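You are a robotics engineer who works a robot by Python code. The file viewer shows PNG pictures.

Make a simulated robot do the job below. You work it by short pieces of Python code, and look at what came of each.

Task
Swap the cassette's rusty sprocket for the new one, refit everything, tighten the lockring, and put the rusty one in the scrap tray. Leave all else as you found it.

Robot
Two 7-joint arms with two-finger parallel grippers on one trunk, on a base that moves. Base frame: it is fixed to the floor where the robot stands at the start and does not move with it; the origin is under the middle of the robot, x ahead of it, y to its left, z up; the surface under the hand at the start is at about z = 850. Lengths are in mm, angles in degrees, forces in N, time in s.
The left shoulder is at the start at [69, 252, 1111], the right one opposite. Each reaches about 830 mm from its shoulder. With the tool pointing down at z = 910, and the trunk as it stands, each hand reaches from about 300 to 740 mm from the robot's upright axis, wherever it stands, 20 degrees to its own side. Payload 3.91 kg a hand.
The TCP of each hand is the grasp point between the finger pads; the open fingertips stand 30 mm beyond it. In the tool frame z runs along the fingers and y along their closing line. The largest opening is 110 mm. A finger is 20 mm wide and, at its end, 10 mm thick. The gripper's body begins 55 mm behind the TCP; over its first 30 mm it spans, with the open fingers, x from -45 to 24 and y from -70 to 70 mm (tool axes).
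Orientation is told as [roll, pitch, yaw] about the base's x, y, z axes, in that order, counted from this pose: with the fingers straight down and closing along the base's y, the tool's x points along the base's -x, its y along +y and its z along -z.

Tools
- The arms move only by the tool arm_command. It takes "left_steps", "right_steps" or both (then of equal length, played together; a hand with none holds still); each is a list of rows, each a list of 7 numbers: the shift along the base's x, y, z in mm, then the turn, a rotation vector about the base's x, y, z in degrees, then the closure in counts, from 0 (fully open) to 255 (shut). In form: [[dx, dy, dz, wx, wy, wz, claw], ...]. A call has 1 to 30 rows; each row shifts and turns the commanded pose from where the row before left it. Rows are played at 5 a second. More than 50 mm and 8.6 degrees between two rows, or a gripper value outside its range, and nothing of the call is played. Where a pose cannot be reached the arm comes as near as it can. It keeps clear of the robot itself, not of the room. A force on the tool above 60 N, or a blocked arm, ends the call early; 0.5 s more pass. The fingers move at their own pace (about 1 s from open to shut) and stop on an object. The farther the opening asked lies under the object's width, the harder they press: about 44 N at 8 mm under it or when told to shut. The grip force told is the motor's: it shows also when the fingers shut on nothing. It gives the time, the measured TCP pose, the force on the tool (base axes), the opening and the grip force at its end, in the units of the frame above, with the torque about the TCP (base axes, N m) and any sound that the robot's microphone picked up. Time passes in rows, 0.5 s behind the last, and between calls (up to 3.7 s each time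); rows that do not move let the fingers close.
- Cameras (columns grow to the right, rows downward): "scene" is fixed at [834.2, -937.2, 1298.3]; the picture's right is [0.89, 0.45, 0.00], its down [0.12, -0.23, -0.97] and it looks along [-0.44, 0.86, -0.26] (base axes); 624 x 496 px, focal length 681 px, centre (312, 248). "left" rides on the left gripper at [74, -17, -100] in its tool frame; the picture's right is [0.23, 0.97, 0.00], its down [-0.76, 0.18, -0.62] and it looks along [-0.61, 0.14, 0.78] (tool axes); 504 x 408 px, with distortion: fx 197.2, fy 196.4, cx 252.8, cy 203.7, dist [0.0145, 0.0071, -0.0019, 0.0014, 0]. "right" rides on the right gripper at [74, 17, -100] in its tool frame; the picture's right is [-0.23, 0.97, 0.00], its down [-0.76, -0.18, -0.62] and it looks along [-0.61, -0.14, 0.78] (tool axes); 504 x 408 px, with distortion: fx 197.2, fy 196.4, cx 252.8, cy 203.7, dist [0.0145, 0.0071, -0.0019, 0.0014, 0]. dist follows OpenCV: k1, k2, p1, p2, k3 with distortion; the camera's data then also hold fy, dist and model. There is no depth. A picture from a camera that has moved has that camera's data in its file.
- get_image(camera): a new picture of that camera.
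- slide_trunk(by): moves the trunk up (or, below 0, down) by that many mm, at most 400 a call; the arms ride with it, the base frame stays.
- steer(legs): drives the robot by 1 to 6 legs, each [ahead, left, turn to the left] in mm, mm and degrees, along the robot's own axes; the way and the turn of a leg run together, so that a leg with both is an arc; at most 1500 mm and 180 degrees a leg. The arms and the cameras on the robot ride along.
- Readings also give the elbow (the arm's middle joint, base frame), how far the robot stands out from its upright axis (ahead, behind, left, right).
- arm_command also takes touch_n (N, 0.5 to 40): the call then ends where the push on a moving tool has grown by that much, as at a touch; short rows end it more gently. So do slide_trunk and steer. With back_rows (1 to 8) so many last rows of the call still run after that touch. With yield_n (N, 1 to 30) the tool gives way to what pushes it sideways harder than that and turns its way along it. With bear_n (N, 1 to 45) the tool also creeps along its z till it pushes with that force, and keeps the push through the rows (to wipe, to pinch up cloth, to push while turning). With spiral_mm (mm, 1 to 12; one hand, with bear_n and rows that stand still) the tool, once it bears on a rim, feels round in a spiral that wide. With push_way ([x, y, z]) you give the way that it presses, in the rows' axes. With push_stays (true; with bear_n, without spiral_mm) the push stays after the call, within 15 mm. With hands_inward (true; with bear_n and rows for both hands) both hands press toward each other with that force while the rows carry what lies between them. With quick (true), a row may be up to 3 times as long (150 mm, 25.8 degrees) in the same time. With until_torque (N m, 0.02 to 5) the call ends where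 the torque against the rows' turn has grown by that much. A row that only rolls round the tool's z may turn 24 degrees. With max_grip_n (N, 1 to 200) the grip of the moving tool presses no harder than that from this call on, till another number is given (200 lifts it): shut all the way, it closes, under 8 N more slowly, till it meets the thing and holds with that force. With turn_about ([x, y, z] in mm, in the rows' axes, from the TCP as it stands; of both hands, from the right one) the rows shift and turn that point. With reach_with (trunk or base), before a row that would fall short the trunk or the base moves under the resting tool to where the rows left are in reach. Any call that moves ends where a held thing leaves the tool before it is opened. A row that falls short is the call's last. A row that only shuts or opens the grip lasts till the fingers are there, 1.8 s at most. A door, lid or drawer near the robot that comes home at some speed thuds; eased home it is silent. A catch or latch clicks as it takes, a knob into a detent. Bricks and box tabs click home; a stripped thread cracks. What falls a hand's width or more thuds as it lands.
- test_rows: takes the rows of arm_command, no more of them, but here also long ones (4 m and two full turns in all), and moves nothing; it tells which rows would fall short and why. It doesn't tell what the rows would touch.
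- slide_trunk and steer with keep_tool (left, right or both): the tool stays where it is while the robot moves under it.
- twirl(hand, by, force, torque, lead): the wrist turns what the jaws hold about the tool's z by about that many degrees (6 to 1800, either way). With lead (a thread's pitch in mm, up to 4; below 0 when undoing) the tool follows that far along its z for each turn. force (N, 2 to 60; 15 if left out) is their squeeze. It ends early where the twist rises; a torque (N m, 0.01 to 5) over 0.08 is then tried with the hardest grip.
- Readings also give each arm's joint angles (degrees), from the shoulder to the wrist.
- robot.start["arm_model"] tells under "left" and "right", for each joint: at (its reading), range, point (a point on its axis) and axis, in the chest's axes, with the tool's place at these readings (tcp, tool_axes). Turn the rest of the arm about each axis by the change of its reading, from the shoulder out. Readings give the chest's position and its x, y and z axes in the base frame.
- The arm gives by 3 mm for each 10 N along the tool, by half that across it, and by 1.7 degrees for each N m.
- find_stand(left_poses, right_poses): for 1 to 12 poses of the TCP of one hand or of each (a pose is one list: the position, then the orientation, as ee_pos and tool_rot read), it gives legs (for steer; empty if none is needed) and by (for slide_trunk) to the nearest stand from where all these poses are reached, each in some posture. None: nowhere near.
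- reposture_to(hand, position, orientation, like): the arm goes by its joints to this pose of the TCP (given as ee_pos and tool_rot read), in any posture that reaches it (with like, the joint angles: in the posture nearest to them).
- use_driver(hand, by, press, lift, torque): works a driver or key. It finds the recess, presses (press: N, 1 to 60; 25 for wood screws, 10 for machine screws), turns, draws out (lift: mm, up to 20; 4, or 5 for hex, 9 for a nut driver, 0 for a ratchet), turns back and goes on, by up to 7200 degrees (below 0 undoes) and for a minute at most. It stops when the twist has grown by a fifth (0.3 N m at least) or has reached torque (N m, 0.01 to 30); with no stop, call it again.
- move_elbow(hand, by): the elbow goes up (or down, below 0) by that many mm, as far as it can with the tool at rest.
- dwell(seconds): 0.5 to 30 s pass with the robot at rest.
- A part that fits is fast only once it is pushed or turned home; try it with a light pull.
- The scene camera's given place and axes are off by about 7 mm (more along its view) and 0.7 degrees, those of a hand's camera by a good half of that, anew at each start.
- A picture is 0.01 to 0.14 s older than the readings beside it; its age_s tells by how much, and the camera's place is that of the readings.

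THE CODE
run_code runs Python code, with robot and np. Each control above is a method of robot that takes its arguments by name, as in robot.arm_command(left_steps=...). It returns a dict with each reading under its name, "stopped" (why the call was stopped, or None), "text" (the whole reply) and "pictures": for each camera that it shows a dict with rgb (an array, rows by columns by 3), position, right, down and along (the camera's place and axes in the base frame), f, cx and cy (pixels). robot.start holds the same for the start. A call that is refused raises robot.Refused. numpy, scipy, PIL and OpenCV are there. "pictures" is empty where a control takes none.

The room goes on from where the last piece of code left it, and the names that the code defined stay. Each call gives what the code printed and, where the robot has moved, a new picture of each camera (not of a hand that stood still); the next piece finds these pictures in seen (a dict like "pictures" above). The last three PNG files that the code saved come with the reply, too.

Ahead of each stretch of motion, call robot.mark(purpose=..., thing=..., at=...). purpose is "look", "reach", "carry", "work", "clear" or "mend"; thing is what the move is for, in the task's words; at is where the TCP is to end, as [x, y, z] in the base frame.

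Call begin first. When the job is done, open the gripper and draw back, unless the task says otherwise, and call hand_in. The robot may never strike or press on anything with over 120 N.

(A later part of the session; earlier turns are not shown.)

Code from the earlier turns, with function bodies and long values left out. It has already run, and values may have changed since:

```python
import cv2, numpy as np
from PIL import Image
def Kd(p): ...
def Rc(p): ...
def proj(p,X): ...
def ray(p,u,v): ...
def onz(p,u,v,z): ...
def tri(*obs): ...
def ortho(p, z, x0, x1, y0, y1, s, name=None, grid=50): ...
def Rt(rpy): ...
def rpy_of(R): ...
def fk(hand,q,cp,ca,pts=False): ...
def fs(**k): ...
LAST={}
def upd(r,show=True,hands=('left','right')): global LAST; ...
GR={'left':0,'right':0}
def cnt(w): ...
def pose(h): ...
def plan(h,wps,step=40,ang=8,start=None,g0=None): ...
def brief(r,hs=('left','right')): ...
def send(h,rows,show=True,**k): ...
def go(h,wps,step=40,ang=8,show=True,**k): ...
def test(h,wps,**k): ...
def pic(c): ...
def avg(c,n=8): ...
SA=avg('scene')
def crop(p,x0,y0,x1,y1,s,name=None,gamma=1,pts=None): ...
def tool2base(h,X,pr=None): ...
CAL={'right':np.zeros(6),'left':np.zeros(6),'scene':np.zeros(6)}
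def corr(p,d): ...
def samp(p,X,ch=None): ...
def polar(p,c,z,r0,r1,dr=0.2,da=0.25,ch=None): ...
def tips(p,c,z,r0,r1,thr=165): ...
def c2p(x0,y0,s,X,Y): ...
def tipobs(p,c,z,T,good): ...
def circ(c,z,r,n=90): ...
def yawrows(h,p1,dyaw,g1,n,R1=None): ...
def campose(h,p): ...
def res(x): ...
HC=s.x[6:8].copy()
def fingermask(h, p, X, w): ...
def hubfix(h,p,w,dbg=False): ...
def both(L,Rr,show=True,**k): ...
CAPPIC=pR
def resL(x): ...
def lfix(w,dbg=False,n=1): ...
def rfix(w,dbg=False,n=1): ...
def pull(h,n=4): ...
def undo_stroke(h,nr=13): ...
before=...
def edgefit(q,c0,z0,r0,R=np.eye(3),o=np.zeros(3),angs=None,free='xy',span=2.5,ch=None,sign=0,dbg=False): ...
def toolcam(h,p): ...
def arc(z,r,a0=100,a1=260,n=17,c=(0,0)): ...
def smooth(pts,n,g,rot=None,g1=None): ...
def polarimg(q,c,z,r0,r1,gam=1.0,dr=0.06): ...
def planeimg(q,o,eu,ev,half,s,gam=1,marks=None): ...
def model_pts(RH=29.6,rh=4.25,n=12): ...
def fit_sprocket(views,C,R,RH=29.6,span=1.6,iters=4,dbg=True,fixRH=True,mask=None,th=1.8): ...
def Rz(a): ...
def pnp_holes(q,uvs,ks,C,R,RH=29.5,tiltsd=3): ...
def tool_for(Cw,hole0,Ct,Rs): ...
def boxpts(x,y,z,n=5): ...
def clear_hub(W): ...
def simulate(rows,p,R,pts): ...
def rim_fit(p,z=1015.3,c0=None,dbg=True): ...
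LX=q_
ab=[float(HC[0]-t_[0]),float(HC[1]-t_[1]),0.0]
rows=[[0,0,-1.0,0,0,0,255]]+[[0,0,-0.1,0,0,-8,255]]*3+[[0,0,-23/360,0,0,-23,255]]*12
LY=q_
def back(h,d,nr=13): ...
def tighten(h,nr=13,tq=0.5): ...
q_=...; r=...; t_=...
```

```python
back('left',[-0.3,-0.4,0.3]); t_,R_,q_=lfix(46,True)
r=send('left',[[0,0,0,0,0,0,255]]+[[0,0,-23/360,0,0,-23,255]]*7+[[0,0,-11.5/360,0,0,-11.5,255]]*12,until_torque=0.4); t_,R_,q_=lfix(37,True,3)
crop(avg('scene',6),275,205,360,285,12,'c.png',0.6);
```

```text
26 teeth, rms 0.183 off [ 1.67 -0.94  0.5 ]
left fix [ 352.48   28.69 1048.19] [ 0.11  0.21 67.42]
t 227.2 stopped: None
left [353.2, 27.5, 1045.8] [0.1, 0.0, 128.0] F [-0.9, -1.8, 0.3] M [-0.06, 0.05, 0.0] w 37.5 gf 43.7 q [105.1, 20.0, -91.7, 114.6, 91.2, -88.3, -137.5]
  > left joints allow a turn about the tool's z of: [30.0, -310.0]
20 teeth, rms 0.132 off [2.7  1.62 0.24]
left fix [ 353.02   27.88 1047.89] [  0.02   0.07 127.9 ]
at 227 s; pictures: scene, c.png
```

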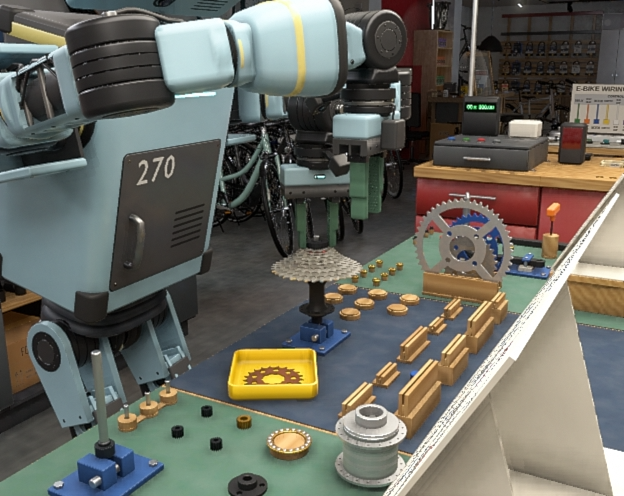

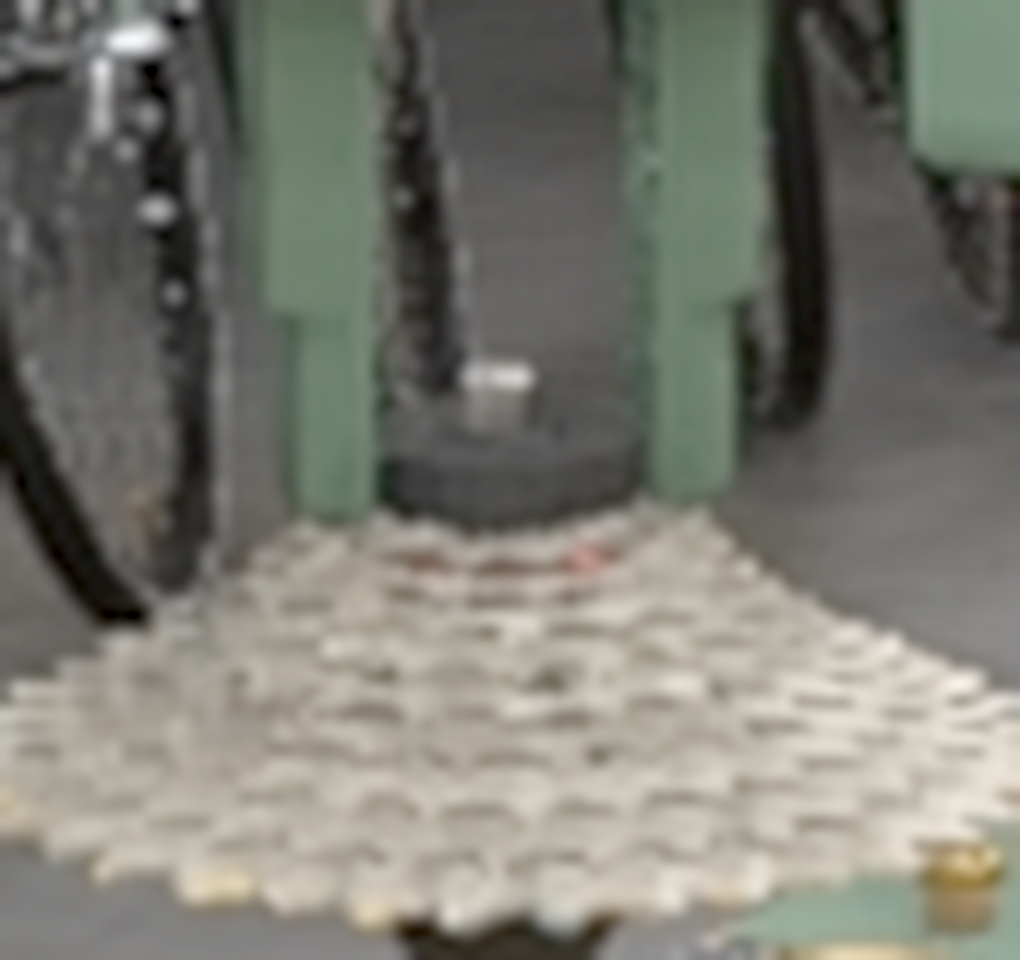

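```python
g=cnt(46)
send('left',[[0,0,0,0,0,0,g],[0.2,-0.3,1.8,0,0,23,g]]+[[0,0,0,0,0,23,g]]*12,show=False); t_,R_,q_=lfix(46,True)
r=send('left',[[0,0,0,0,0,0,255]]+[[0,0,-11.5/360,0,0,-11.5,255]]*26,until_torque=0.4); t_,R_,q_=lfix(37,True,3); LZ=q_
crop(avg('scene',6),275,205,360,285,12,'c.png',0.6);
crop(q_,195,120,315,225,8,'a.png',0.7);
```

```text
26 teeth, rms 0.22499999999999998 off [ 1.79 -0.21  0.39]
left fix [ 353.06   28.56 1049.88] [-0.14  0.16 67.01]
t 236.3 stopped: stopped in row 24 (left hand): the torque grew by the amount asked; the commanded pose is now the measured one
left [354.1, 28.2, 1047.5] [0.0, 0.1, 179.7] F [2.6, -0.4, 0.0] M [-0.06, -0.1, -0.3] w 37.4 gf 42.9 q [105.2, 19.8, -91.2, 114.5, 91.1, -88.7, -85.6]
  > left joints allow a turn about the tool's z of: [80.0, -260.0]
  > stopped in row 24 (left hand): the torque grew by the amount asked; the commanded pose is now the measured one
22 teeth, rms 0.21 off [2.69 1.82 0.85]
left fix [ 354.92   27.4  1049.42] [ -0.1    0.17 179.79]
at 236 s; pictures: scene, left, c.png, a.png
```

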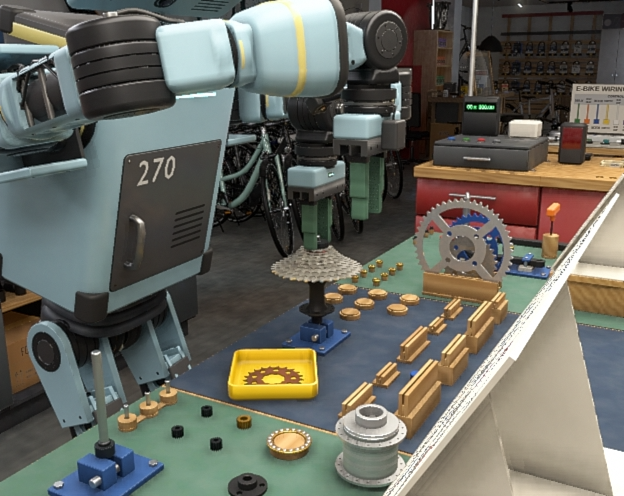

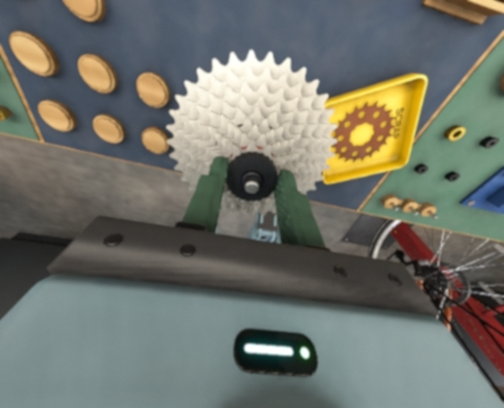

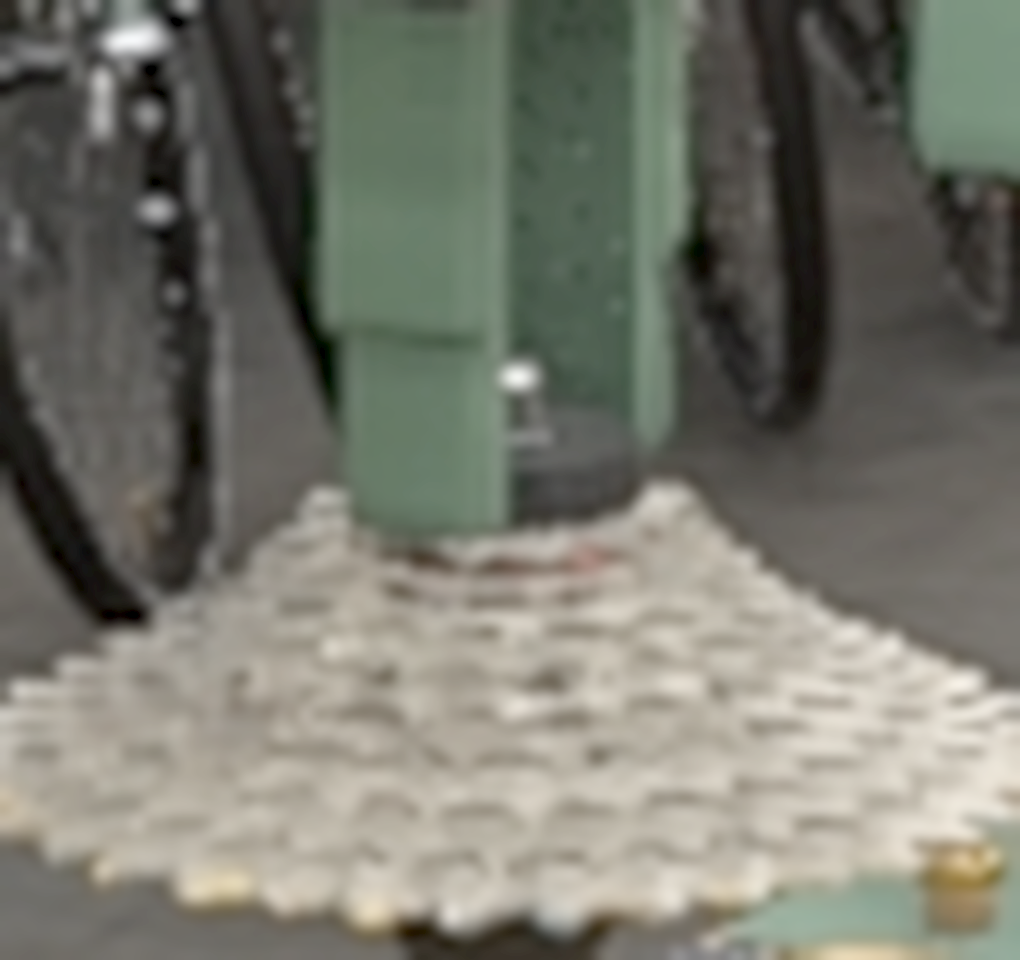

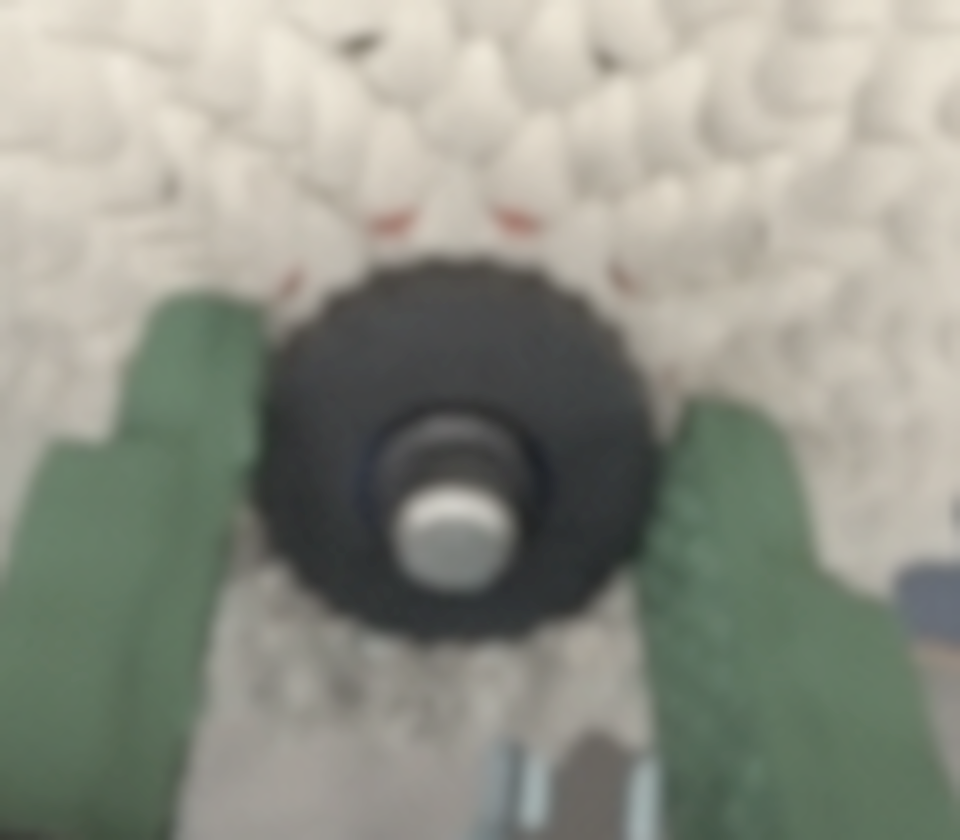

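```python
print(GR)
p=pic('scene')
crop(p,270,210,370,300,8,'s0.png')
crop(SA,270,210,370,300,8,'sA.png')
```

```text
{'left': 255, 'right': 176.1818181818182}
at 236 s; pictures: s0.png, sA.png
```

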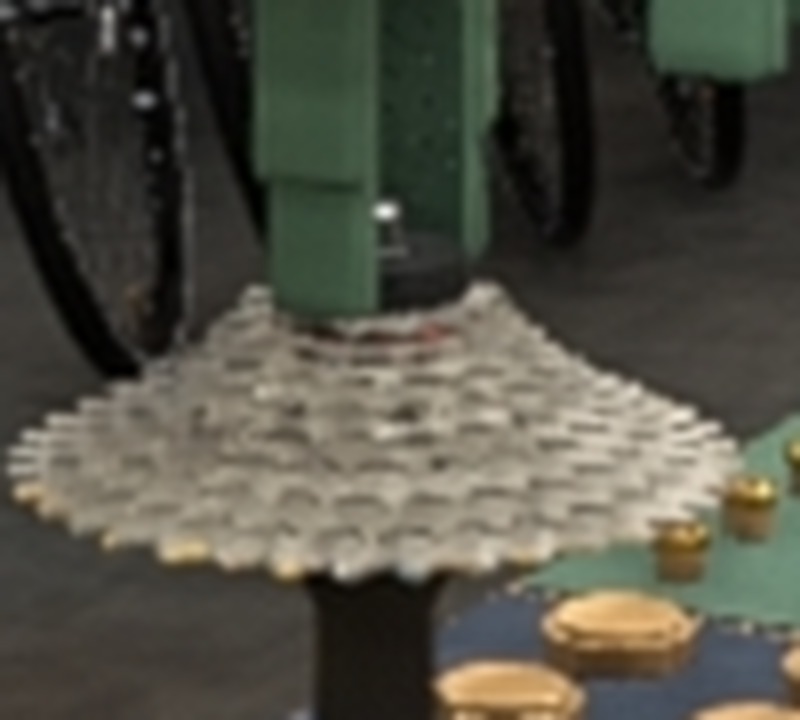

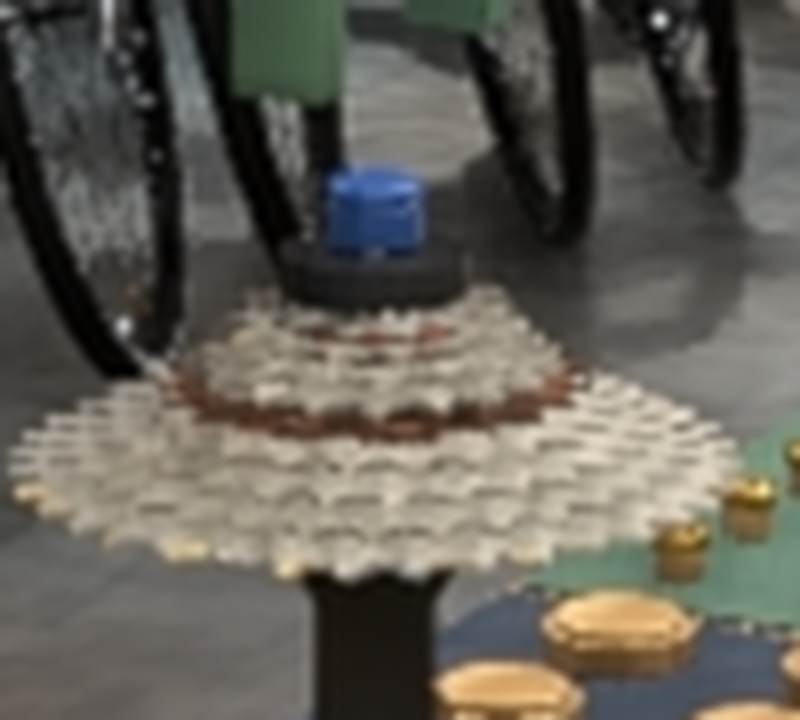

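```python
r=robot.get_image(camera='left'); brief(r,('left',))
robot.mark(purpose='work',thing='lockring',at=[354.1,28.2,1047.5])
r=send('left',[[0,0,0,0,0,-2.0,255]]*15,until_torque=0.7,turn_about=[-1.7,0.3,0])
```

```text
t None stopped: None
Traceback (most recent call last):
  File "code86", line 1, in <module>
    r=robot.get_image(camera='left'); brief(r,('left',))
                                      ~~~~~^^^^^^^^^^^^^
  File "code6", line 23, in brief
    print(h,r[h+'_ee_pos'],r[h+'_tool_rot'],'F',r[h+'_ft_force'],'M',r[h+'_moment'],'w',r[h+'_gripper_width'],'gf',r[h+'_grip_force'],'q',r[h+'_joint angles'])
            ~^^^^^^^^^^^^^
KeyError: 'left_ee_pos'
at 236 s; pictures: none, as the robot has not moved
```

```python
brief(LAST,('left',))
robot.mark(purpose='work',thing='lockring',at=[354.1,28.2,1047.5])
r=send('left',[[0,0,0,0,0,-2.0,255]]*15,until_torque=0.7,turn_about=[-1.7,0.3,0])
```

```text
t 236.3 stopped: stopped in row 24 (left hand): the torque grew by the amount asked; the commanded pose is now the measured one
left [354.1, 28.2, 1047.5] [0.0, 0.1, 179.7] F [2.6, -0.4, 0.0] M [-0.06, -0.1, -0.3] w 37.4 gf 42.9 q [105.2, 19.8, -91.2, 114.5, 91.1, -88.7, -85.6]
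  > left joints allow a turn about the tool's z of: [80.0, -260.0]
  > stopped in row 24 (left hand): the torque grew by the amount asked; the commanded pose is now the measured one
t 241.1 stopped: None
left [353.7, 27.9, 1047.6] [0.0, -0.2, 151.5] F [-0.3, 4.2, 1.2] M [-0.01, 0.01, 0.58] w 37.2 gf 44.2 q [105.1, 19.5, -91.1, 114.2, 91.3, -89.1, -113.9]
  > left joints allow a turn about the tool's z of: [50.0, -290.0]
at 241 s; pictures: scene, left
```

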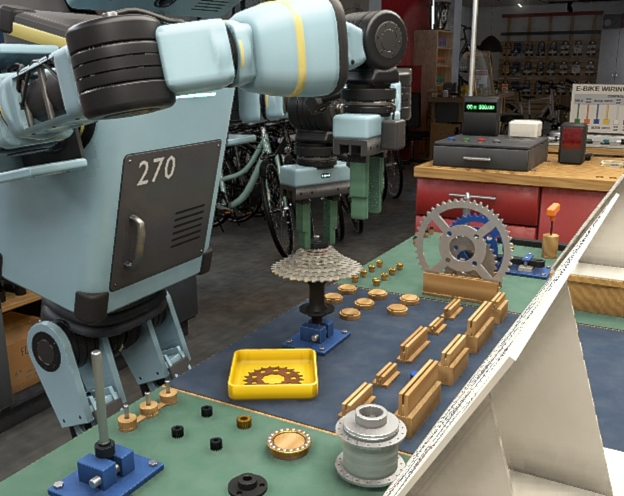

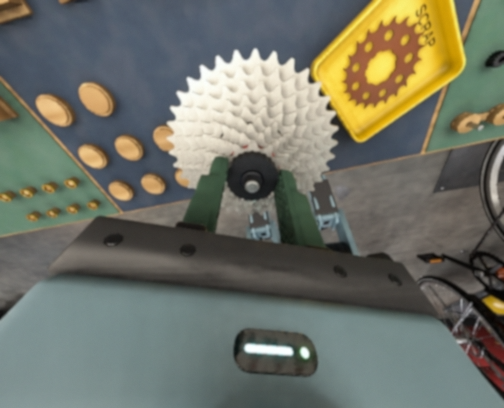

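```python
pp=p
p=avg('scene',4)
a=crop(pp,270,230,370,290,8); b=crop(p,270,230,370,290,8)
Image.fromarray(np.vstack([a,b])).save('s1.png')
l=avg('left',4)
crop(l,200,120,310,220,8,'l1.png',gamma=0.6)
```

```text
at 241 s; pictures: s1.png, l1.png
```

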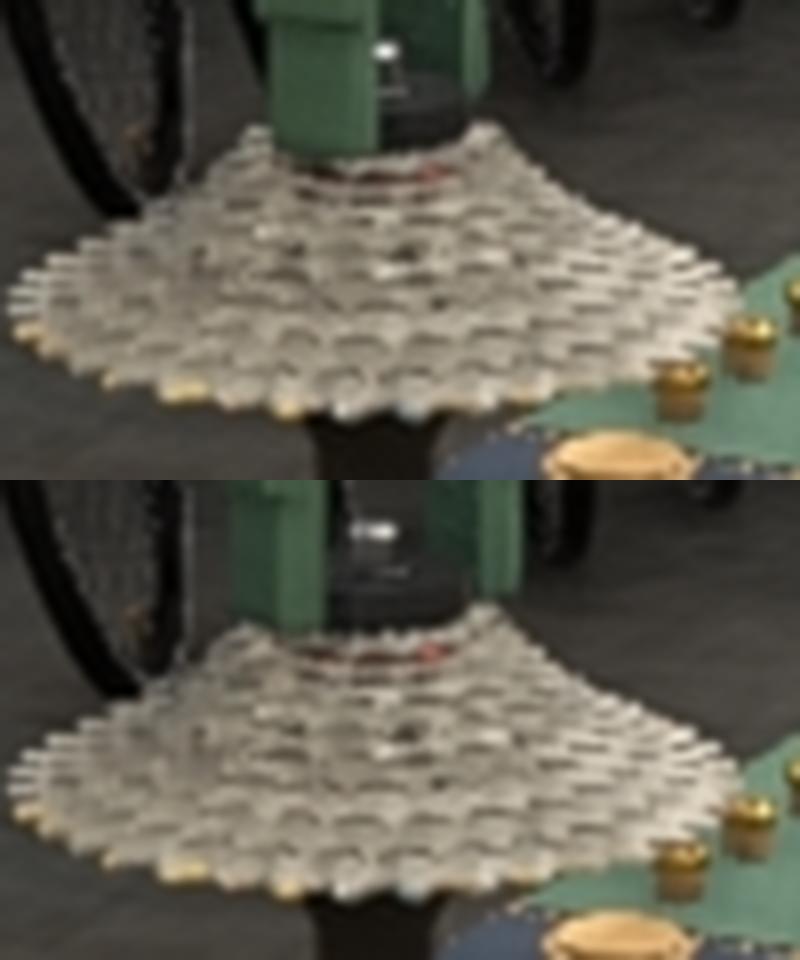

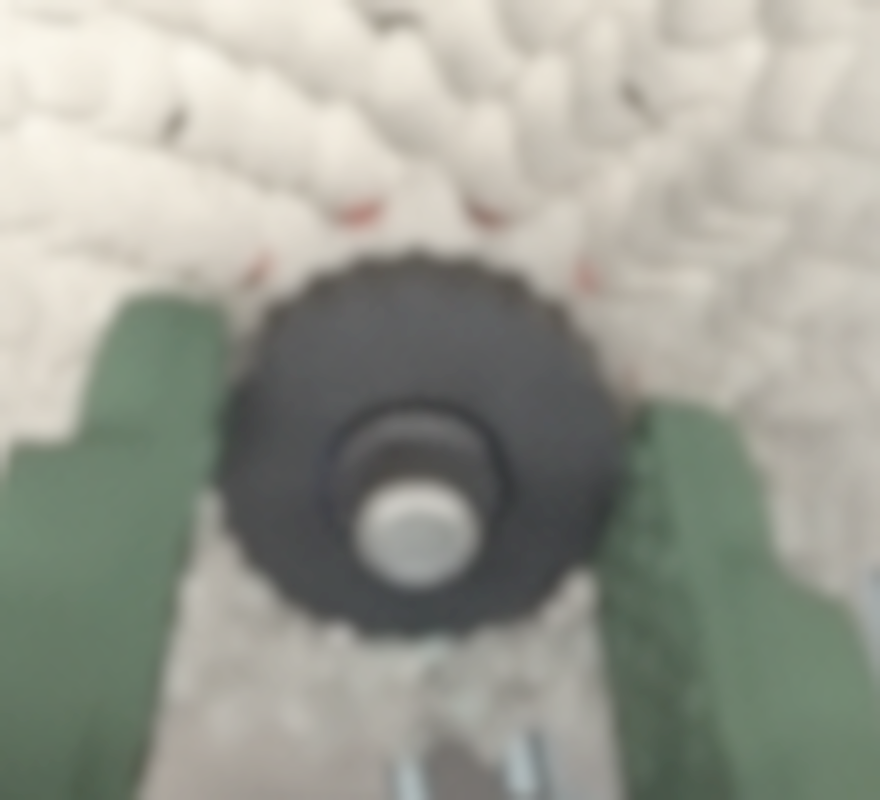

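```python
robot.mark(purpose='work',thing='lockring',at=[353.7,27.9,1047.6])
r=send('left',[[0,0,0,0,0,-2.0,255]]*15,until_torque=0.45,turn_about=[-1.0,0.3,0])
l2=avg('left',4)
crop(l2,200,120,310,220,8,'l2.png',gamma=0.6)
```

```text
t 244.4 stopped: None
left [351.9, 28.2, 1048.1] [-0.2, -0.3, 121.4] F [1.1, 2.5, -0.7] M [0.01, -0.02, 0.5] w 37.8 gf 44.3 q [104.4, 19.6, -90.4, 114.6, 90.7, -89.9, -143.7]
  > left joints allow a turn about the tool's z of: [20.0, -320.0]
at 244 s; pictures: scene, left, l2.png
```

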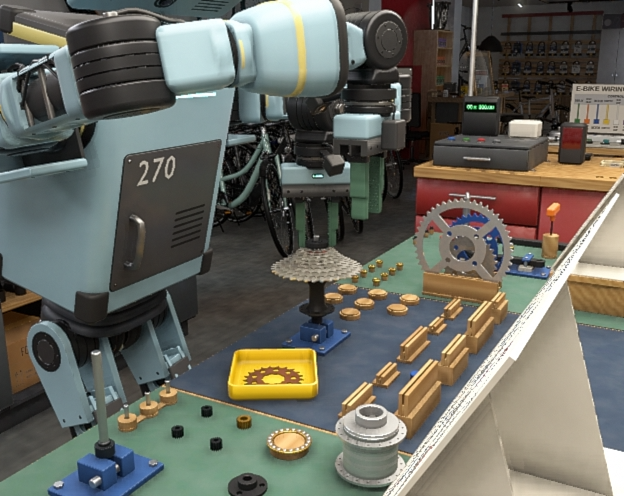

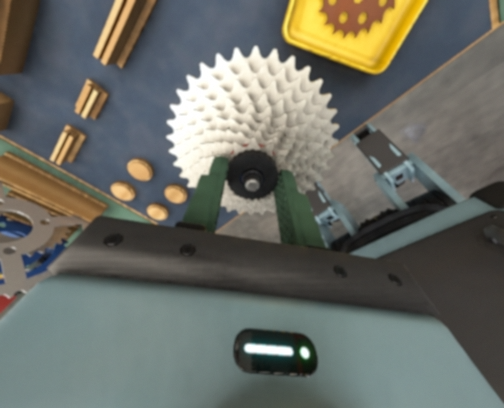

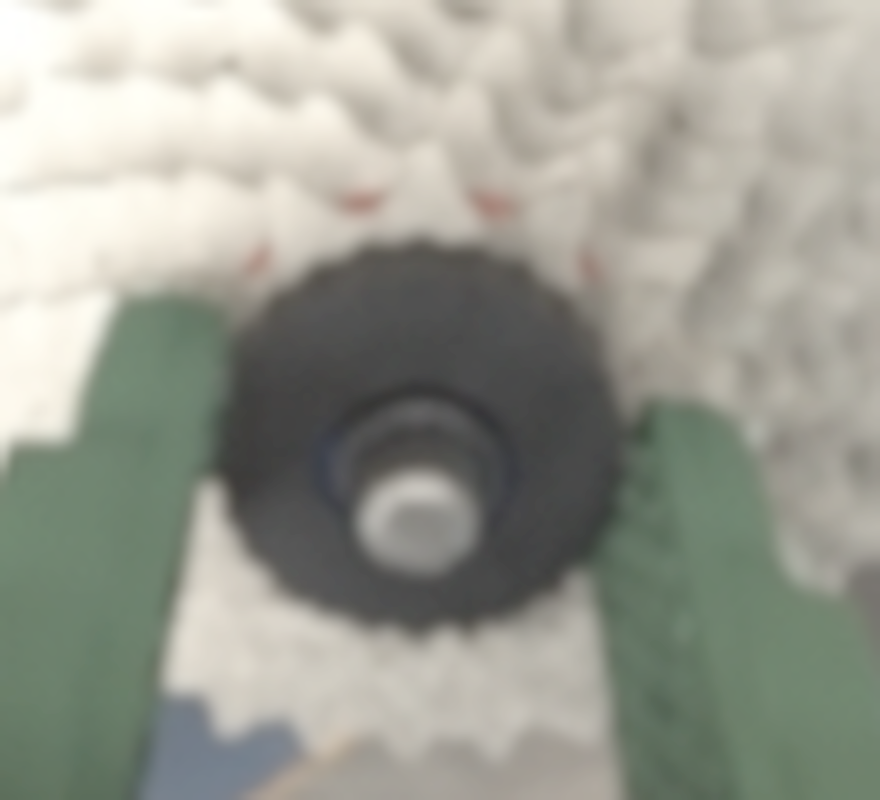

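```python
from scipy.ndimage import map_coordinates
def ribs(p,name=None):
    g=p['rgb'].astype(float).mean(2)
    m=(g[145:205,222:285]<110)
    # start centre
    c=np.array([252.3,174.5])
    for it in range(4):
        A=np.radians(np.r_[np.arange(-140,-40,1.),np.arange(50,130,1.)]); pts=[];rr=[]
        for a in A:
            rs=np.arange(18,31,0.1); v=map_coordinates(g,[c[1]+rs*np.sin(a),c[0]+rs*np.cos(a)],order=3)
            lo=v[:15].mean(); hi=v[-15:].mean(); th=(lo+hi)/2
            i=np.argmax(v>th); rr.append(rs[i-1]+0.1*(th-v[i-1])/(v[i]-v[i-1]))
        rr=np.array(rr); X=np.c_[np.ones_like(A),np.cos(A),np.sin(A)]
        k=np.linalg.lstsq(X,rr,rcond=None)[0]; c=c+k[1:]
    return np.degrees(A),rr-X@k,c,k[0]
import matplotlib; matplotlib.use('Agg'); import matplotlib.pyplot as plt
l2=avg('left',10)
fig,ax=plt.subplots(figsize=(12,4))
for q,n in ((l,'151.5'),(l2,'121.4')):
    A,res,c,r0=ribs(q); ax.plot(A,res,'.-',label=n); print(n,c,r0)
ax.legend(); ax.grid(); fig.savefig('rib.png')
```

```text
Traceback (most recent call last):
  File "code90", line 16, in <module>
    import matplotlib; matplotlib.use('Agg'); import matplotlib.pyplot as plt
    ^^^^^^^^^^^^^^^^^
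ModuleNotFoundError: No module named 'matplotlib'
at 244 s; pictures: none, as the robot has not moved
```

```python
l2=avg('left',10)
def ribfit(q):
    A,res,c,r0=ribs(q); out=[]
    for sel in (A<0,A>0):
        a=A[sel]; y=res[sel]; a0=a.mean(); best=[]
        for P in np.arange(10,24,0.25):
            t=(a-a0); X=np.c_[np.ones_like(t),t,t**2,np.cos(2*np.pi*t/P),np.sin(2*np.pi*t/P)]
            k=np.linalg.lstsq(X,y,rcond=None)[0]; best.append((np.hypot(k[3],k[4]),P,np.degrees(np.arctan2(k[4],k[3]))/360*P))
        out.append(np.round(max(best),2))
    print(c.round(2),round(r0,2),out)
ribfit(l); ribfit(l2)
```

```text
[251.64 175.44] 24.98 [array([ 0.22, 15.5 ,  0.43]), array([  0.4 ,  21.25, -10.07])]
[252.38 174.25] 25.33 [array([ 0.22, 16.  , -0.22]), array([ 0.34, 15.75,  2.84])]
at 244 s; pictures: none, as the robot has not moved
```

```python
robot.mark(purpose='work',thing='lockring',at=[351.9,28.2,1048.1])
r=send('left',[[0,0,0,0,0,-1.9,255]]*4+[[0,0,0,0,0,0,255]]*2,until_torque=0.45)
l3=avg('left',10); ribfit(l3)
a=crop(l2,215,135,290,210,10,gamma=0.6); b=crop(l3,215,135,290,210,10,gamma=0.6)
Image.fromarray(np.hstack([a,b])).save('l3.png')
```

```text
t 245.7 stopped: None
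left [352.0, 27.3, 1047.8] [-0.2, -0.4, 113.3] F [3.1, 0.9, -0.9] M [0.04, -0.02, 0.27] w 37.3 gf 43.3 q [104.8, 19.4, -90.9, 114.4, 91.0, -89.5, -151.8]
  > left_mean force: [2.15, 2.77, 0.15]
  > right_mean force: [-0.28, -0.21, 0.21]
  > left joints allow a turn about the tool's z of: [20.0, -320.0]
[251.92 175.03] 25.09 [array([ 0.22, 15.75,  6.88]), array([ 0.17, 14.75, -7.09])]
at 246 s; pictures: scene, left, l3.png
```

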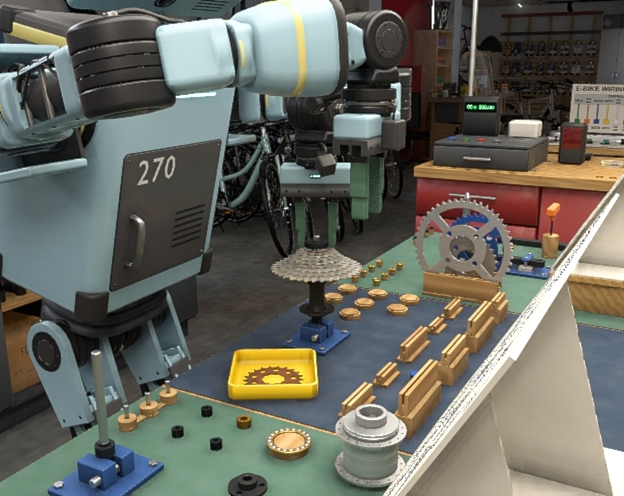

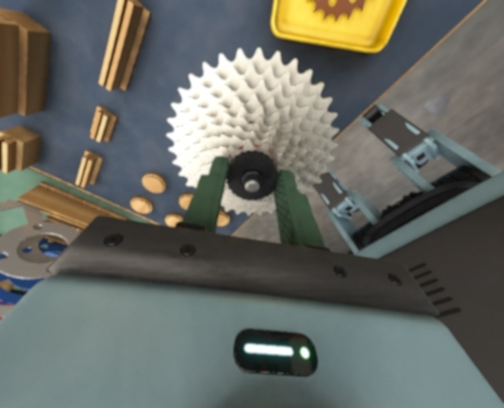

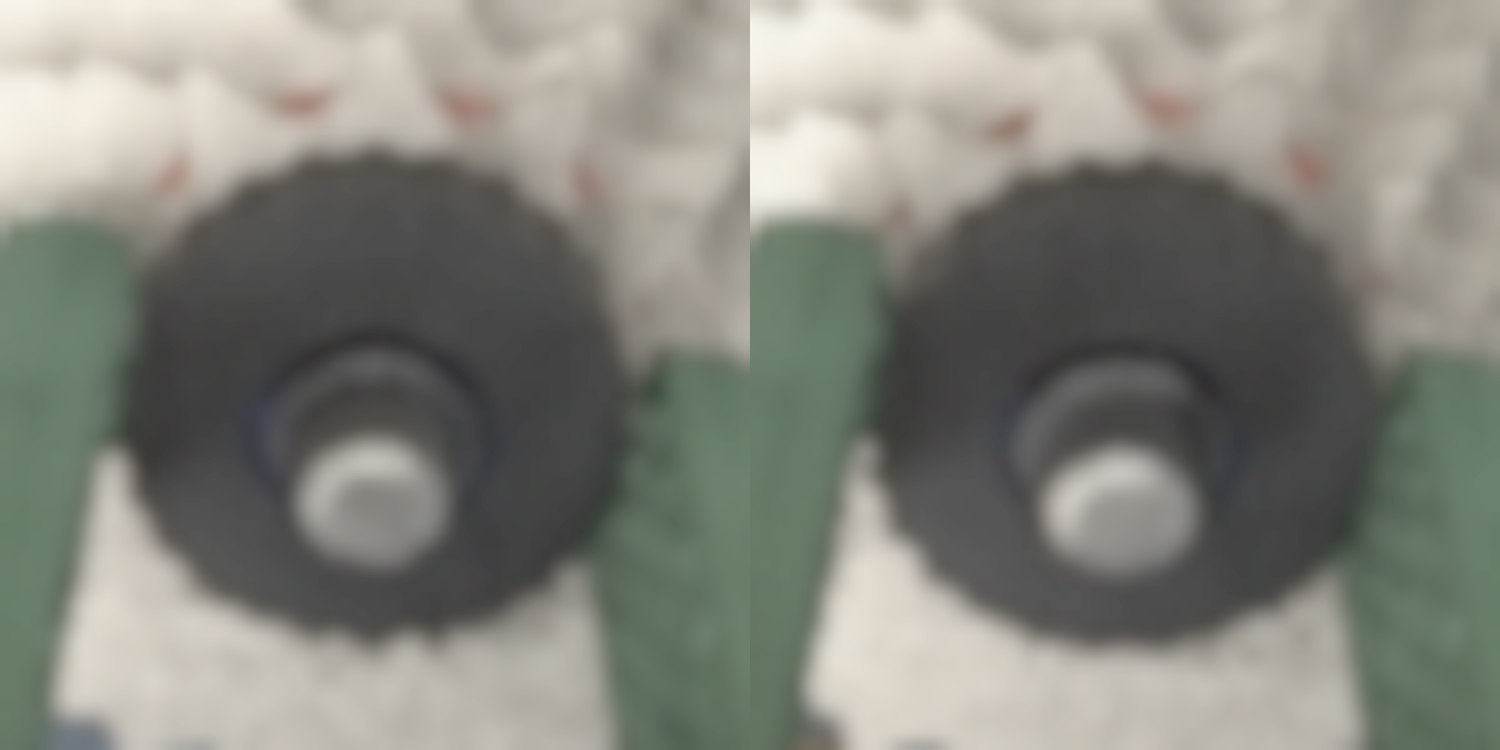

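```python
pr=avg('right',4)
q=corr(pr,CAL['right'])
print(campose('right',pr)); print(LAST['right_ee_pos'],LAST['right_tool_rot'],LAST['right_gripper_width'])
uv=proj(q,np.array([[551.3,-40.5,864],[551.3,-40.5,851]])); print(uv)
Image.fromarray(cv2.resize(pr['rgb'],None,fx=2,fy=2,interpolation=cv2.INTER_LANCZOS4)).save('r0.png')
u,v=np.array(uv)[0].round().astype(int)
crop(pr,u-30,v-30,u+30,v+30,10,'r1.png',pts=uv)
```

```text
(array([ 497.12108799, -116.24662198, 1140.20570728]), array([[-0.99998096,  0.00591415, -0.00176218],
       [ 0.00590737,  0.99997523,  0.00382628],
       [ 0.00178476,  0.0038158 , -0.99999113]]))
[497.8, -115.5, 1139.6] [0.1, 0.1, -0.2] 34.8
[[301.06968944 122.4881239 ]
 [299.72573513 120.38224471]]
at 246 s; pictures: r0.png, r1.png
```

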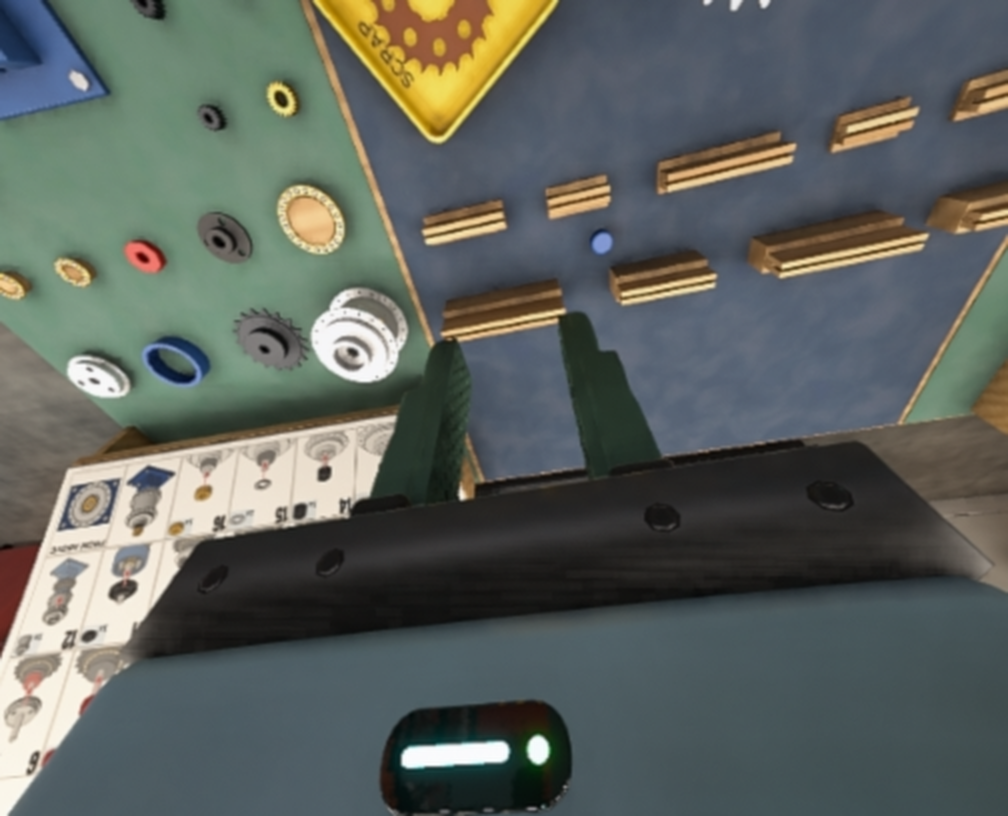

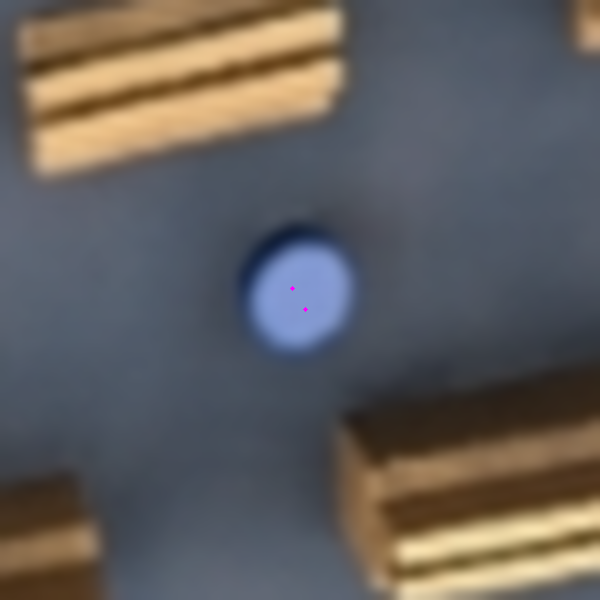

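```python
pl=np.array(LAST['left_ee_pos'],float); prr=np.array([497.4,-116.0,1140.2])
gl=cnt(50)
L=[[0,0,0,0,0,0,gl]]*2+smooth([pl,pl+[0,0,30],pl+[3,8,62],(385,110,1165),(440,235,1200)],15,gl,rot=[0,0,67])
gr=cnt(34)
R_=[[0,0,0,0,0,0,gr]]*7+smooth([prr,(532,-72,1070),(548,-44,990),(550.3,-40.5,935),(550.3,-40.5,902)],15,gr)
print(both(L,R_,test=True))
```

```text
every row is in reach
at 246 s; pictures: scene
```

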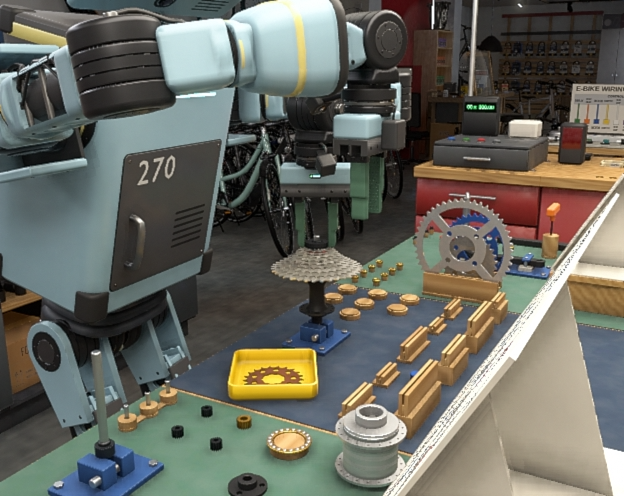

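```python
robot.mark(purpose='clear',thing='lockring',at=[440,235,1200])
r=send('left',L[1:])
robot.mark(purpose='reach',thing='axle cap',at=[550.3,-40.5,882])
r=send('right',R_[7:])
pr=avg('right',4); q=corr(pr,CAL['right']); t,Rm=campose('right',pr); print(t,rpy_of(Rm))
pts=np.vstack([proj(q,circ((551.3,-40.5),864,9.5,24)),proj(q,circ((551.3,-40.5),851,9.5,24))])
crop(pr,200,110,310,210,8,'r1.png',pts=pts)
ps=avg('scene',4)
Image.fromarray(np.vstack([crop(SA,270,215,370,290,8),crop(ps,270,215,370,290,8)])).save('s1.png')
```

```text
t 249.5 stopped: None
left [437.7, 234.0, 1200.6] [0.3, -0.2, 179.8] F [0.0, -1.5, -0.4] M [0.0, 0.02, -0.03] w 50.3 gf 0.0 q [119.2, 46.8, -83.7, 103.6, 105.4, -104.4, -120.8]
  > left joints allow a turn about the tool's z of: [50.0, -300.0]
t 252.8 stopped: None
right [552.2, -39.9, 902.0] [0.1, 0.1, -0.2] F [0.5, 0.5, -0.4] M [-0.02, 0.0, 0.03] w 34.8 gf 0.0 q [93.0, 6.9, -99.4, 59.5, -93.5, 75.5, -125.9]
  > right joints allow a turn about the tool's z of: [300.0, -40.0]
[551.37611715 -40.12406796 901.76935294] [ 0.23084354  0.12814011 -0.3377308 ]
at 253 s; pictures: scene, right, left, r1.png, s1.png
```

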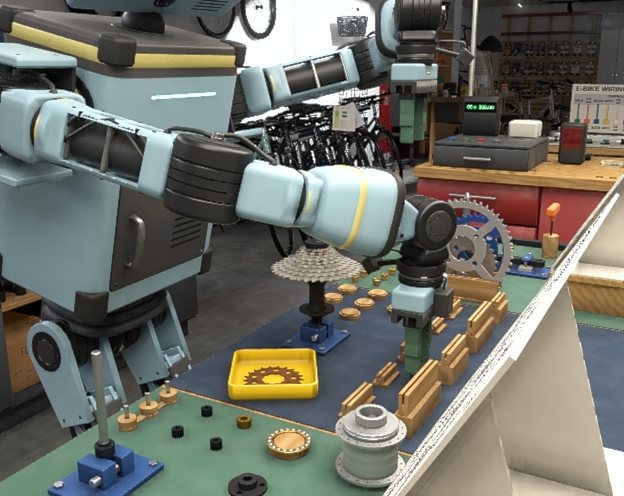

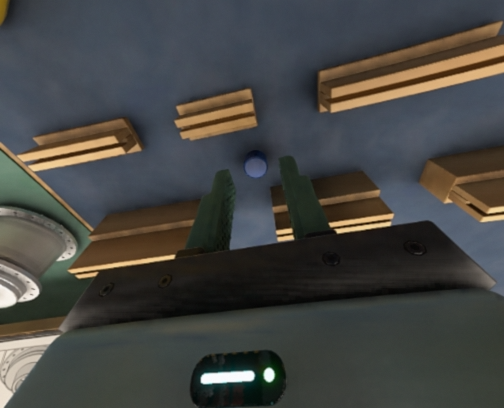

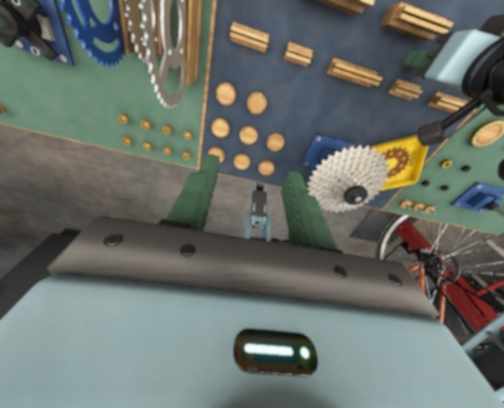

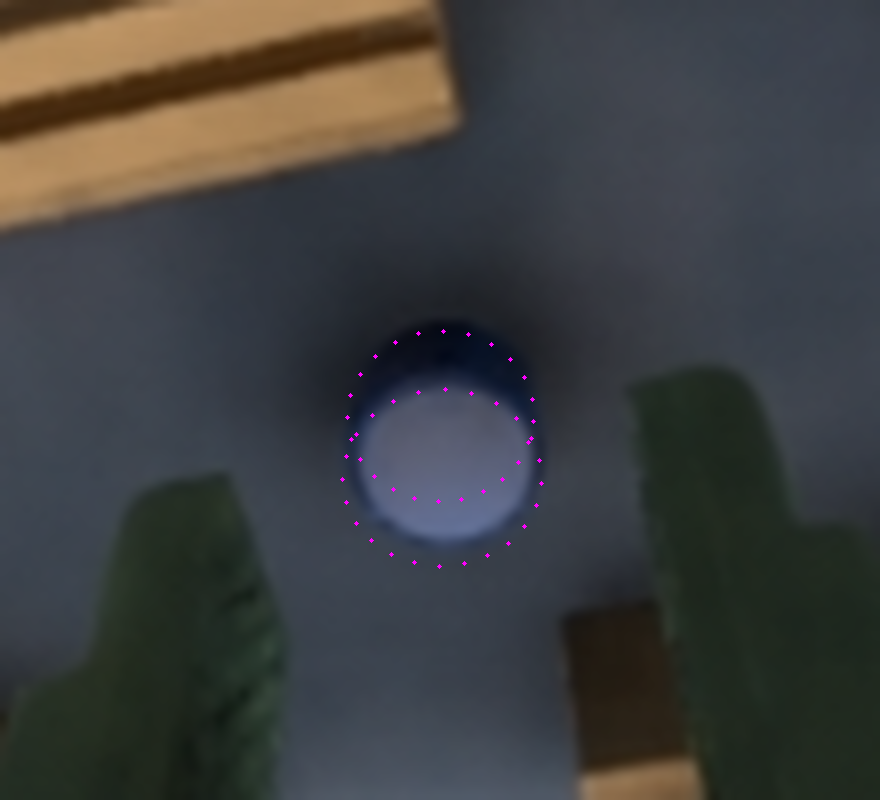

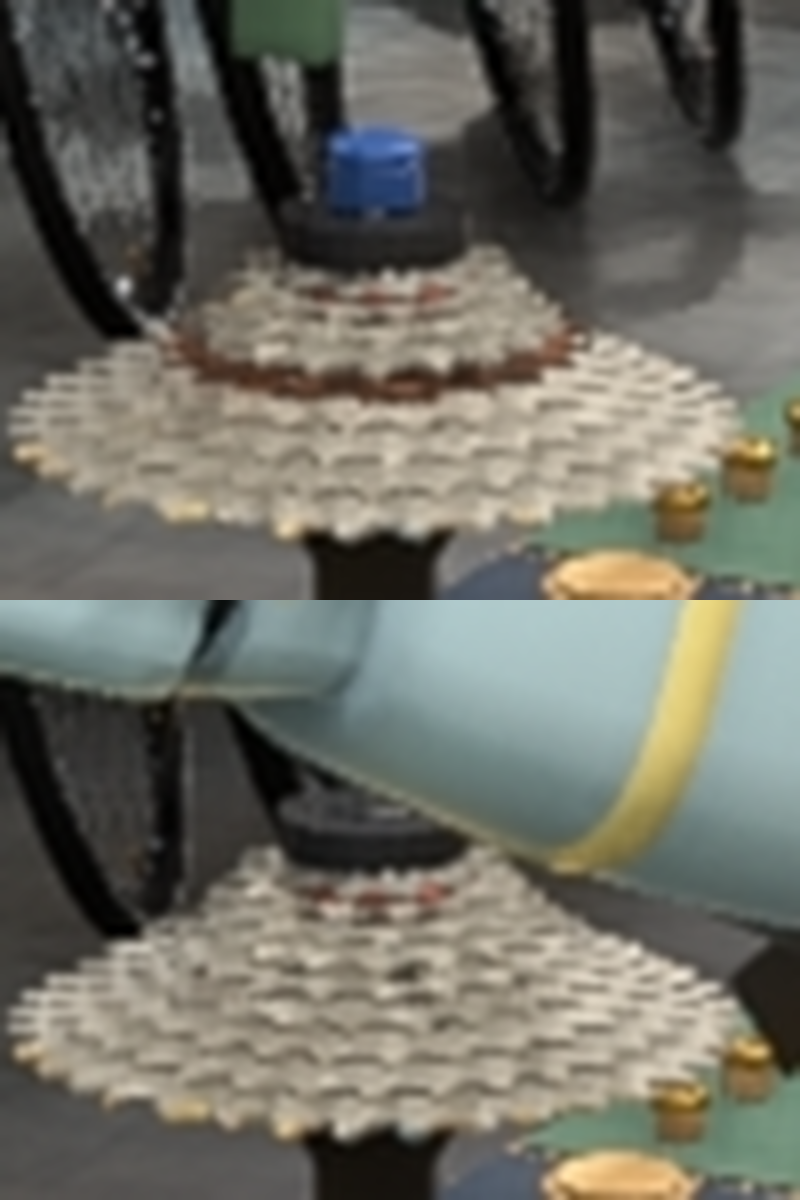

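```python
r=send('right',smooth([(551.4,-40.1,901.8),(550.4,-40.1,883.3)],4,gr)+[[0,0,0,0,0,0,255]])
pc=avg('right',6); t,Rm=campose('right',pc); print(t,rpy_of(Rm))
tc=toolcam('right',pc)
def tcirc(cx,cy,z,r,n=24): return proj(tc,circ((cx,cy),z,r,n))
pts=np.vstack([tcirc(0,0,t[2]-864,9.5),tcirc(0,0,t[2]-851,9.5)])
a=crop(pc,220,135,290,205,10,gamma=0.7,pts=pts); b=crop(CAPPIC,220,135,290,205,10,gamma=0.7,pts=pts)
Image.fromarray(np.hstack([a,b])).save('r1.png')
```

```text
t 254.4 stopped: None
right [550.6, -40.2, 883.3] [0.1, 0.1, -0.2] F [0.3, 0.5, 0.0] M [-0.02, -0.02, 0.04] w 17.7 gf 44.1 q [91.3, 6.4, -100.0, 58.0, -94.2, 74.0, -126.5]
  > right joints allow a turn about the tool's z of: [300.0, -40.0]
[549.21699395 -40.22502045 884.79905652] [ 0.21190726  0.10905541 -0.31217075]
at 254 s; pictures: scene, right, r1.png
```

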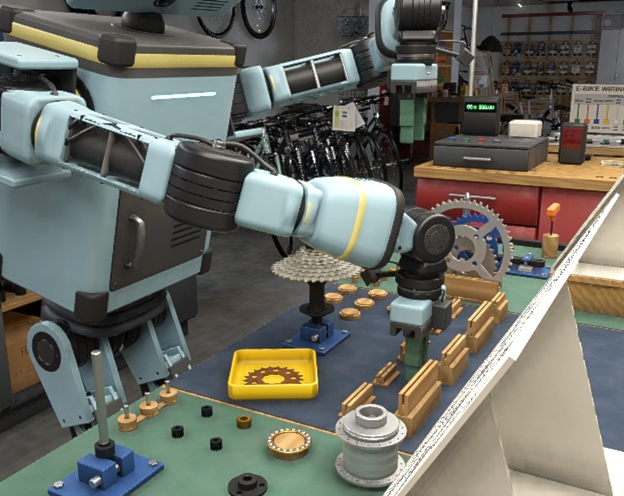

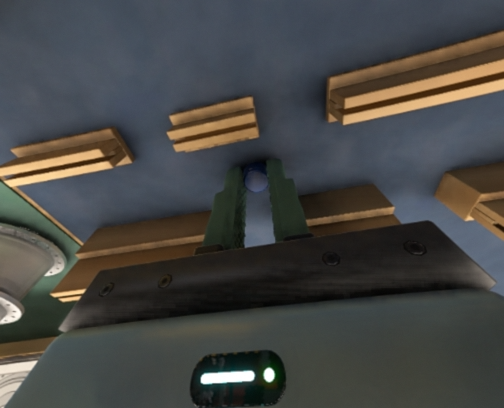

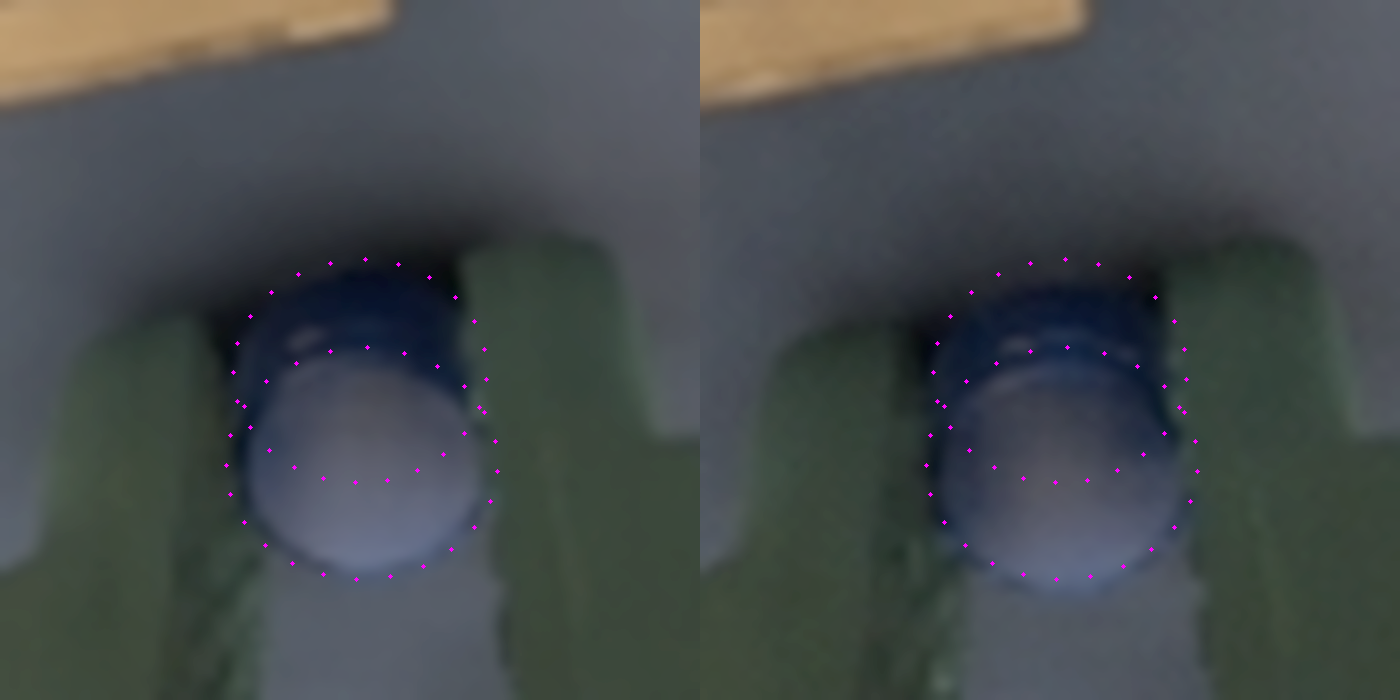

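```python
robot.mark(purpose='carry',thing='axle cap',at=[353.3,27.7,1060])
rows=smooth([(550.2,-40.2,883.8),(550.2,-40.2,930),(535,-35,1010),(480,-15,1078),(410,8,1096),(366,23.5,1090),(353.3,27.7,1074)],18,255)
r=send('right',rows)
t,Rm,q=rfix(17.7,dbg=False,n=4)
pts=np.vstack([proj(q,circ(HC,1033,5,16)),proj(q,circ(HC,1024,19,36))])
crop(q,210,115,300,205,9,'r1.png',gamma=0.7,pts=pts)
ps=avg('scene',4); crop(ps,285,195,350,275,10,'s1.png')
```

```text
t 258.5 stopped: None
right [351.9, 25.6, 1074.5] [0.1, 0.1, -0.2] F [0.4, 1.6, -0.1] M [0.0, 0.01, 0.01] w 17.8 gf 44.2 q [110.9, 10.4, -92.4, 106.6, -83.2, 86.7, -83.9]
  > right joints allow a turn about the tool's z of: [260.0, -80.0]
right fix [ 352.72   26.75 1074.69] [ 0.2   0.06 -0.24]
at 258 s; pictures: scene, right, r1.png, s1.png
```

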